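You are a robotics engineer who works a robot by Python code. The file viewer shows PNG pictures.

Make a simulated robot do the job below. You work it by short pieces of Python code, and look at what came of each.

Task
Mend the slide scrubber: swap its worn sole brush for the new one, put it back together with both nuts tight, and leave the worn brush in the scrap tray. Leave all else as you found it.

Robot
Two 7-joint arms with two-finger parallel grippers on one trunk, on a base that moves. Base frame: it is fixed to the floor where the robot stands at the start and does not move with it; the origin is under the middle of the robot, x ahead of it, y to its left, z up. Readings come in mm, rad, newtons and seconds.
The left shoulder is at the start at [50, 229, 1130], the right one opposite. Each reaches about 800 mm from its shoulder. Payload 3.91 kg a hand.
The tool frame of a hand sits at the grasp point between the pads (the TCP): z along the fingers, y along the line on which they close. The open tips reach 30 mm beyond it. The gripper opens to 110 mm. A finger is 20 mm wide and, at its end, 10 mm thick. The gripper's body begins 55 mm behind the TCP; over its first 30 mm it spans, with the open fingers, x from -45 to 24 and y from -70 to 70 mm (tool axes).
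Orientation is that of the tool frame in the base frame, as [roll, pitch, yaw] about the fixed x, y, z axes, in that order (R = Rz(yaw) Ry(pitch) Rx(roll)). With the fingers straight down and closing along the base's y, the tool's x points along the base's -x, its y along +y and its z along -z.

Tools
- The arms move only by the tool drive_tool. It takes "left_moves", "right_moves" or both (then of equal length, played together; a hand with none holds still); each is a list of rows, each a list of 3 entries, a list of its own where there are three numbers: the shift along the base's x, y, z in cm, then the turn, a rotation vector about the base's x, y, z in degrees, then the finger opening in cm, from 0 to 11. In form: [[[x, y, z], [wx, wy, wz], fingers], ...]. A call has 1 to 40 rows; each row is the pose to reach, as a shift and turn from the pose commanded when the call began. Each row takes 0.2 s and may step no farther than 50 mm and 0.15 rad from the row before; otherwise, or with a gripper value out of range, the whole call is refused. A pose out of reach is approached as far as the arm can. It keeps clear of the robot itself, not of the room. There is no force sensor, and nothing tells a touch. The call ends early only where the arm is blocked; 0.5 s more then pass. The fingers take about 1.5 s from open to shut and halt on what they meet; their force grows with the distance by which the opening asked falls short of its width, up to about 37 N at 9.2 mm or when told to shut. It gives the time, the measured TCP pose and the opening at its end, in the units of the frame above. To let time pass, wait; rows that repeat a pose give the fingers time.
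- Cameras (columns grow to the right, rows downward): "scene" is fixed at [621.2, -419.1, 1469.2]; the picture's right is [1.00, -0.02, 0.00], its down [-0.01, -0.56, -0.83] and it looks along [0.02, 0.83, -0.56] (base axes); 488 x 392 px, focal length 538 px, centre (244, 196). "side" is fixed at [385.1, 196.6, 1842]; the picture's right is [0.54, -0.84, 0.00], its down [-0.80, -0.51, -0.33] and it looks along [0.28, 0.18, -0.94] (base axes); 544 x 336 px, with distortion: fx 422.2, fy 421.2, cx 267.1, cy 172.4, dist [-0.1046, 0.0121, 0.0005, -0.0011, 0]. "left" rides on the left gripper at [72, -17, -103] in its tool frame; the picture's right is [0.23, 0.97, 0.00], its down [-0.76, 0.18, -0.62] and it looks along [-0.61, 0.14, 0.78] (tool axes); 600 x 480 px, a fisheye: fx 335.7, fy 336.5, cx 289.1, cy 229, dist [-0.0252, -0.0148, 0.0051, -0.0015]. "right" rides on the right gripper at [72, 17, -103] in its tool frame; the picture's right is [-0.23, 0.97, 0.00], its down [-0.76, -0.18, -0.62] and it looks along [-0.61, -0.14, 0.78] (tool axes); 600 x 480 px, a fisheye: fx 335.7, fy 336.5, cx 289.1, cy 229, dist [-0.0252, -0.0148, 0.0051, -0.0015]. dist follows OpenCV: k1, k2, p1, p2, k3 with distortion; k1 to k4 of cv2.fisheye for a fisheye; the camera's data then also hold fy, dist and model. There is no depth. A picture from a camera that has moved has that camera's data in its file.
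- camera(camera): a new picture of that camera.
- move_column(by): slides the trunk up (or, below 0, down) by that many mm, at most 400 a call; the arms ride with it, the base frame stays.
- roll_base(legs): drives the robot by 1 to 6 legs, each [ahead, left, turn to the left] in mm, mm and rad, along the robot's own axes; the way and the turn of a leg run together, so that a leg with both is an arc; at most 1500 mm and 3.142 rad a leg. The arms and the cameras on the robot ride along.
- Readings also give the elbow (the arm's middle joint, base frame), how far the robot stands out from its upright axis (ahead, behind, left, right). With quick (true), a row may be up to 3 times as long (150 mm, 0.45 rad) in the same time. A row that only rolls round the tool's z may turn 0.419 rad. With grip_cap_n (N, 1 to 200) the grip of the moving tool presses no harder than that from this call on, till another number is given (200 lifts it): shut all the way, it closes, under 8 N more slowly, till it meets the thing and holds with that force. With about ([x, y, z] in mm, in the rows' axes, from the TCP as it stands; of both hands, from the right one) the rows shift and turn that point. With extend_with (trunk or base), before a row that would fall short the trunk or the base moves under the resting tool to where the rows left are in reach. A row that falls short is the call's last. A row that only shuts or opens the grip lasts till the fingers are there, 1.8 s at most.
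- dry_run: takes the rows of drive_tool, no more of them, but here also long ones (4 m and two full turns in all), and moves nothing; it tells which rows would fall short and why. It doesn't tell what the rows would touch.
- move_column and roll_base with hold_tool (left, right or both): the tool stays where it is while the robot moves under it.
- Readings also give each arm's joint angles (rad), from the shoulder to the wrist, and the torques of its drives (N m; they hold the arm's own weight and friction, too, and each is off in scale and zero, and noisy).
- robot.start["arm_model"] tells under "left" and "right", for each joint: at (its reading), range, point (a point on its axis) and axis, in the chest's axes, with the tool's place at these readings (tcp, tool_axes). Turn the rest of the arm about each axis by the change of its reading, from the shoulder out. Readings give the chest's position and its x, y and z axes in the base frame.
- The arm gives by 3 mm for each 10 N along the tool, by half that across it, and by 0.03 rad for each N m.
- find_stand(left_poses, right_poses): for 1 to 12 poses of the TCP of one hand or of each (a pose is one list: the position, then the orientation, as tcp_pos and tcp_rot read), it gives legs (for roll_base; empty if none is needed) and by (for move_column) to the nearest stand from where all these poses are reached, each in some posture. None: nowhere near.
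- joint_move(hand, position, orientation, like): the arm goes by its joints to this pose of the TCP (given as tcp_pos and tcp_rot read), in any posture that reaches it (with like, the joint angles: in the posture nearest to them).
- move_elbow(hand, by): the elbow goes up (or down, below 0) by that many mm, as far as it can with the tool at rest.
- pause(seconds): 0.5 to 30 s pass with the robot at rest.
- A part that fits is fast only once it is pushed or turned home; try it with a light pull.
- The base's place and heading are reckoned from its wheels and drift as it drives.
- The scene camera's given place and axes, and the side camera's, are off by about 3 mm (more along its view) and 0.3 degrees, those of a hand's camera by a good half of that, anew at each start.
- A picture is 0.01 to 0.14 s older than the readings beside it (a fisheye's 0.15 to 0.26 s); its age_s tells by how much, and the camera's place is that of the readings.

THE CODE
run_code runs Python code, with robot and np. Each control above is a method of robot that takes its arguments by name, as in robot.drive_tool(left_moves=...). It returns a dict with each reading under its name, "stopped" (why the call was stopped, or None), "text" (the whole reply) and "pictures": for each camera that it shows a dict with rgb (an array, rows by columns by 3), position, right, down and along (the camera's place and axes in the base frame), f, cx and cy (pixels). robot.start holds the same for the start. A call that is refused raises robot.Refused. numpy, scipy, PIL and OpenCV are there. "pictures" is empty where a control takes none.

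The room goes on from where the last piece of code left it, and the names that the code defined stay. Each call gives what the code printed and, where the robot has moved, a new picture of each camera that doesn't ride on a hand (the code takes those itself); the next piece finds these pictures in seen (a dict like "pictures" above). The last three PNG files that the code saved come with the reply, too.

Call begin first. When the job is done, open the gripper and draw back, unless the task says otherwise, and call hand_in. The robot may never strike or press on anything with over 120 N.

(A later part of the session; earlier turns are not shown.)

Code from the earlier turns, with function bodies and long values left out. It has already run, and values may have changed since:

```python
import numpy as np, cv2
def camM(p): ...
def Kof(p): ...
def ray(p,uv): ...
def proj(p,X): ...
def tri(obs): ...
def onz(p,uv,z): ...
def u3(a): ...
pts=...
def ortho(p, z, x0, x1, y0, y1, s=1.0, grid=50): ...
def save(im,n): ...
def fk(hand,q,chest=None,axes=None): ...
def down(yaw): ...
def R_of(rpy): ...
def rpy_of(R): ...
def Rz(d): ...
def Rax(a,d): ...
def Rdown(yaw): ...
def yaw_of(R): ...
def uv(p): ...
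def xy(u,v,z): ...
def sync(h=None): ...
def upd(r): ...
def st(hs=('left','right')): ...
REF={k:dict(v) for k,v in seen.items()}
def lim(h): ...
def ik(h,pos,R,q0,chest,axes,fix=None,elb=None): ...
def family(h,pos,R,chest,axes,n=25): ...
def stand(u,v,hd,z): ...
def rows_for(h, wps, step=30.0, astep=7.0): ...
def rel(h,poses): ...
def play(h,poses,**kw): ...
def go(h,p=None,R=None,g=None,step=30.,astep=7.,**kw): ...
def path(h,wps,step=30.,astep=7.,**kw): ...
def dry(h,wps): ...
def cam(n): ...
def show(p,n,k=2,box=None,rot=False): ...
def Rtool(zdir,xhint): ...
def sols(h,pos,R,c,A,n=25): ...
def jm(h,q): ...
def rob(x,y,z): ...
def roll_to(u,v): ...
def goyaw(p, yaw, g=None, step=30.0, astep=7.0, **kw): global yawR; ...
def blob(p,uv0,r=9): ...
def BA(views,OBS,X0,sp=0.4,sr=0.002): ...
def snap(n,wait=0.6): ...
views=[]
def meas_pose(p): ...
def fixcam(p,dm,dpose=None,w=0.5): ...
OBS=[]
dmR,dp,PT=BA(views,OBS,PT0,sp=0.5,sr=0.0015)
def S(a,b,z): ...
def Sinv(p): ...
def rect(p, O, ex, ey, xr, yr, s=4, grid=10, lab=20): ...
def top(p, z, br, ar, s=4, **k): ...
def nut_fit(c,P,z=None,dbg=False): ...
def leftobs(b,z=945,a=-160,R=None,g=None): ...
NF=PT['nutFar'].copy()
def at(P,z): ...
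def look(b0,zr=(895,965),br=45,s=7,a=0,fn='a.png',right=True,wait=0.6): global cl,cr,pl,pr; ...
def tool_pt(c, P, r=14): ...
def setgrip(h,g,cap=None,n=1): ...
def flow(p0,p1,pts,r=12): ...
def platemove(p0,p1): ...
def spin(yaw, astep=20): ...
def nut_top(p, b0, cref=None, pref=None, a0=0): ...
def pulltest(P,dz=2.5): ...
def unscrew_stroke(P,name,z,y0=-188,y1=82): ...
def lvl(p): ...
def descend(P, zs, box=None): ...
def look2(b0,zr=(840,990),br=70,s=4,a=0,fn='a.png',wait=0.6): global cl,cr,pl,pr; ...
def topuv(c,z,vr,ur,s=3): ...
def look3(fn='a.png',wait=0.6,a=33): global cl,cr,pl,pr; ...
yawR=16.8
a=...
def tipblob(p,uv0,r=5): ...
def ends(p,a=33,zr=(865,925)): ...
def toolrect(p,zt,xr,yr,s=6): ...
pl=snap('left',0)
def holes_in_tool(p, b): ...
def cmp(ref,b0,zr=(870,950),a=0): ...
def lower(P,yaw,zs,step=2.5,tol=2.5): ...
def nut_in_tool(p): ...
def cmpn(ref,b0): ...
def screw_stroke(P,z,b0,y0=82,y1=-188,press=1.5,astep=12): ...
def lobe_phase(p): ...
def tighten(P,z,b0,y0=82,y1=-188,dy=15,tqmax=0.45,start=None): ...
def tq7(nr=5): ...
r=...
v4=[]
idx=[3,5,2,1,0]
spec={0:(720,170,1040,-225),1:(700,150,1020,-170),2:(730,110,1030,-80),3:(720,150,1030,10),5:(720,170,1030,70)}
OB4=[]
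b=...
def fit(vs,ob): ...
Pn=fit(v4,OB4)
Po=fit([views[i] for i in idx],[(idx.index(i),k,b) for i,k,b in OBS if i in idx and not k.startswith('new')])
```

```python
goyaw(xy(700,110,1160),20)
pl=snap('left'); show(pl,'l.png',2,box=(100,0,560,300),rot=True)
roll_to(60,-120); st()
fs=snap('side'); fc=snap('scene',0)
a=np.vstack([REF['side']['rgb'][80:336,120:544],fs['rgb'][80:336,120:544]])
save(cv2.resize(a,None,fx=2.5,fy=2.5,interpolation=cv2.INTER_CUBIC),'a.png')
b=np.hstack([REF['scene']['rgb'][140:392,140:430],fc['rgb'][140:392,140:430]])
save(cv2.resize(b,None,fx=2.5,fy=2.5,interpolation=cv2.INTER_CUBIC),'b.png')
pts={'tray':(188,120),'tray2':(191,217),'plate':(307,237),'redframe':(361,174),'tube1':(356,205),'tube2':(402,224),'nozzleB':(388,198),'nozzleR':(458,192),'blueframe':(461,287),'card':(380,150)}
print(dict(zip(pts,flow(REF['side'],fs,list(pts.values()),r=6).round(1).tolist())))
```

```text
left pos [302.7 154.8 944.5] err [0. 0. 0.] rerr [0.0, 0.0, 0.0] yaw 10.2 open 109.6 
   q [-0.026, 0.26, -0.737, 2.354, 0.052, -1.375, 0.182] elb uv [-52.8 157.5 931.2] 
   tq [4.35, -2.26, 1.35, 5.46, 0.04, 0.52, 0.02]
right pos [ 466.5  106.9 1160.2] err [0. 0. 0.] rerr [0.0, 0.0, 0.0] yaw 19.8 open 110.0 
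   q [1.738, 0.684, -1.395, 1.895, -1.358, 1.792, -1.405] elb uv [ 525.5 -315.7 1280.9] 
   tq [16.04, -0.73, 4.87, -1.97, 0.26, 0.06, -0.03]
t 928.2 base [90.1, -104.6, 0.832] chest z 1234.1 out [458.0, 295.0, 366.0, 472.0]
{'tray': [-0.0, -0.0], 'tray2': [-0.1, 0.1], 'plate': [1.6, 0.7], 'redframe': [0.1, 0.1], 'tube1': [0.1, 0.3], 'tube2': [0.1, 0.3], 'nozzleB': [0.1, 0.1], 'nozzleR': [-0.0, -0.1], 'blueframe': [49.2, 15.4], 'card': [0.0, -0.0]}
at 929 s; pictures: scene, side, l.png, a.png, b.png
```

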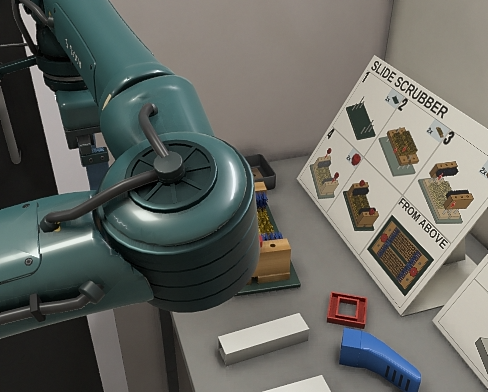

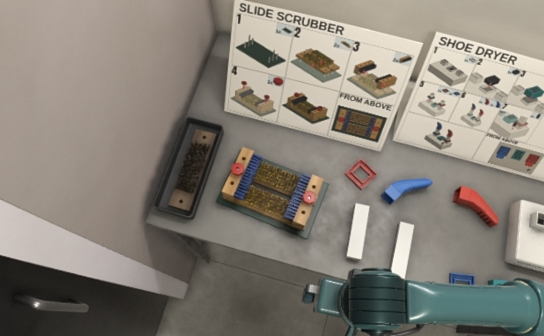

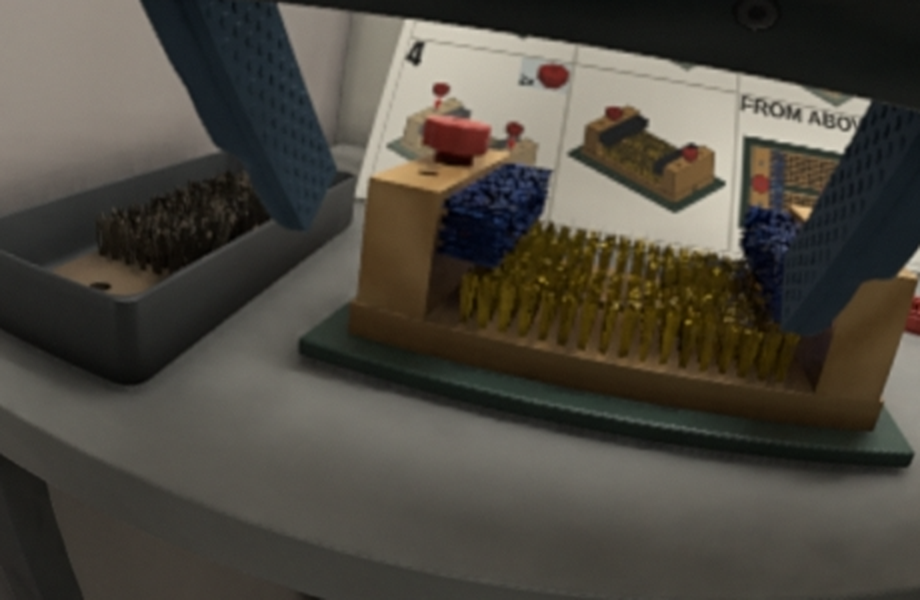

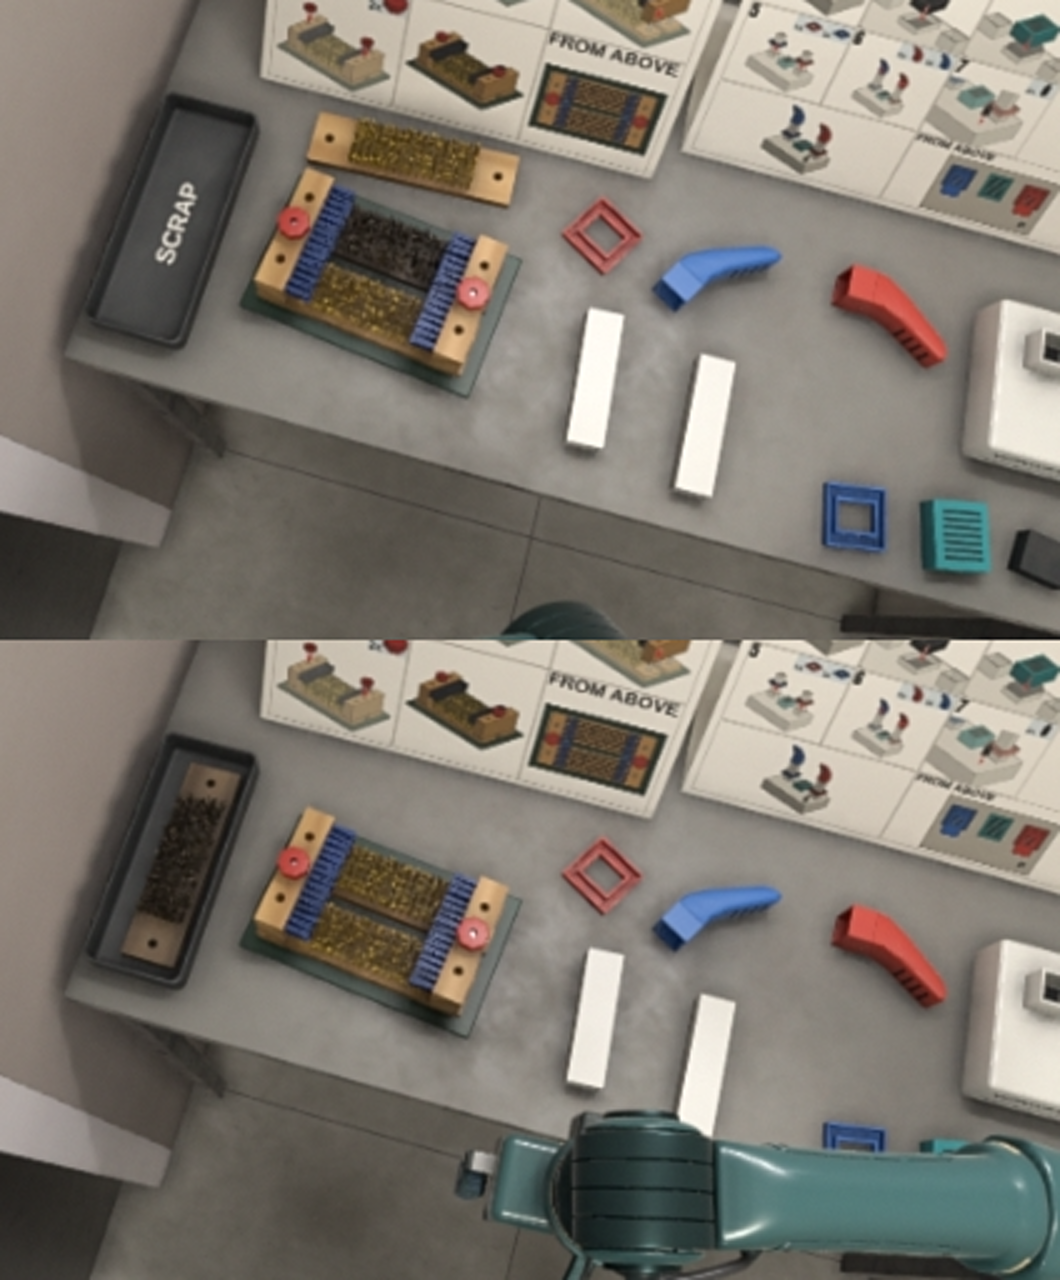

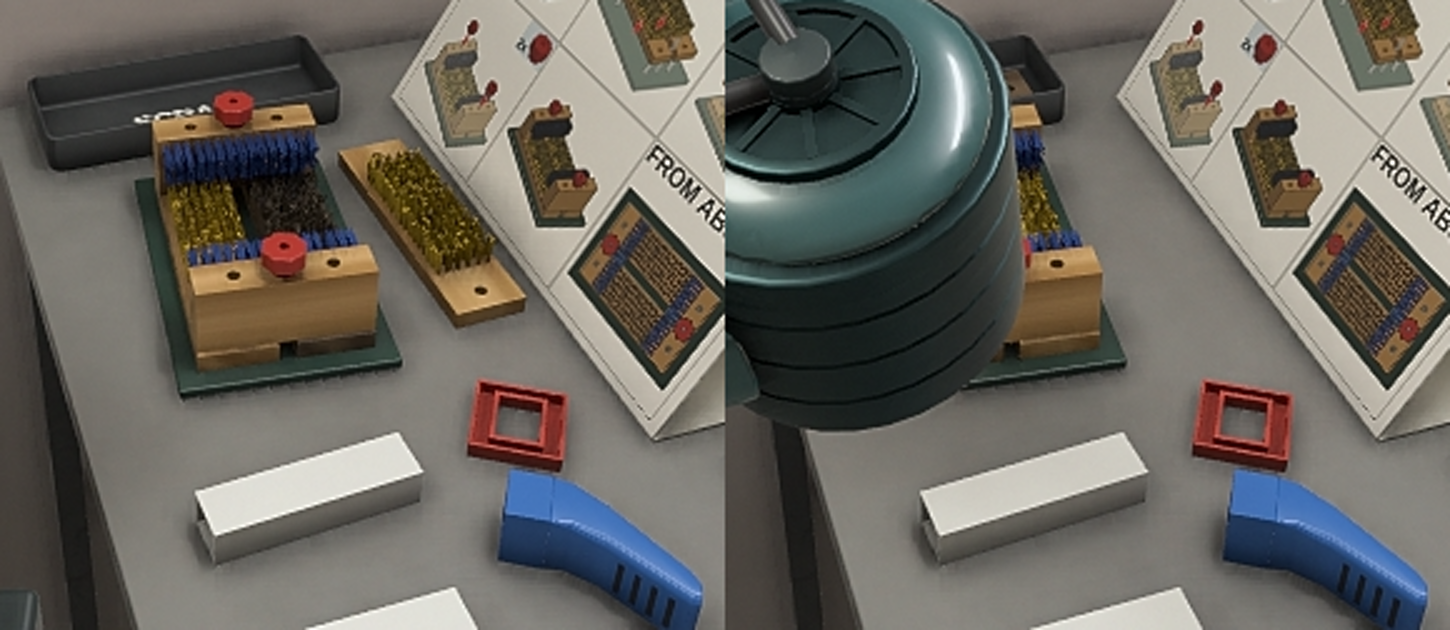

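Request:
hand_in()

```text
Handed in.
```

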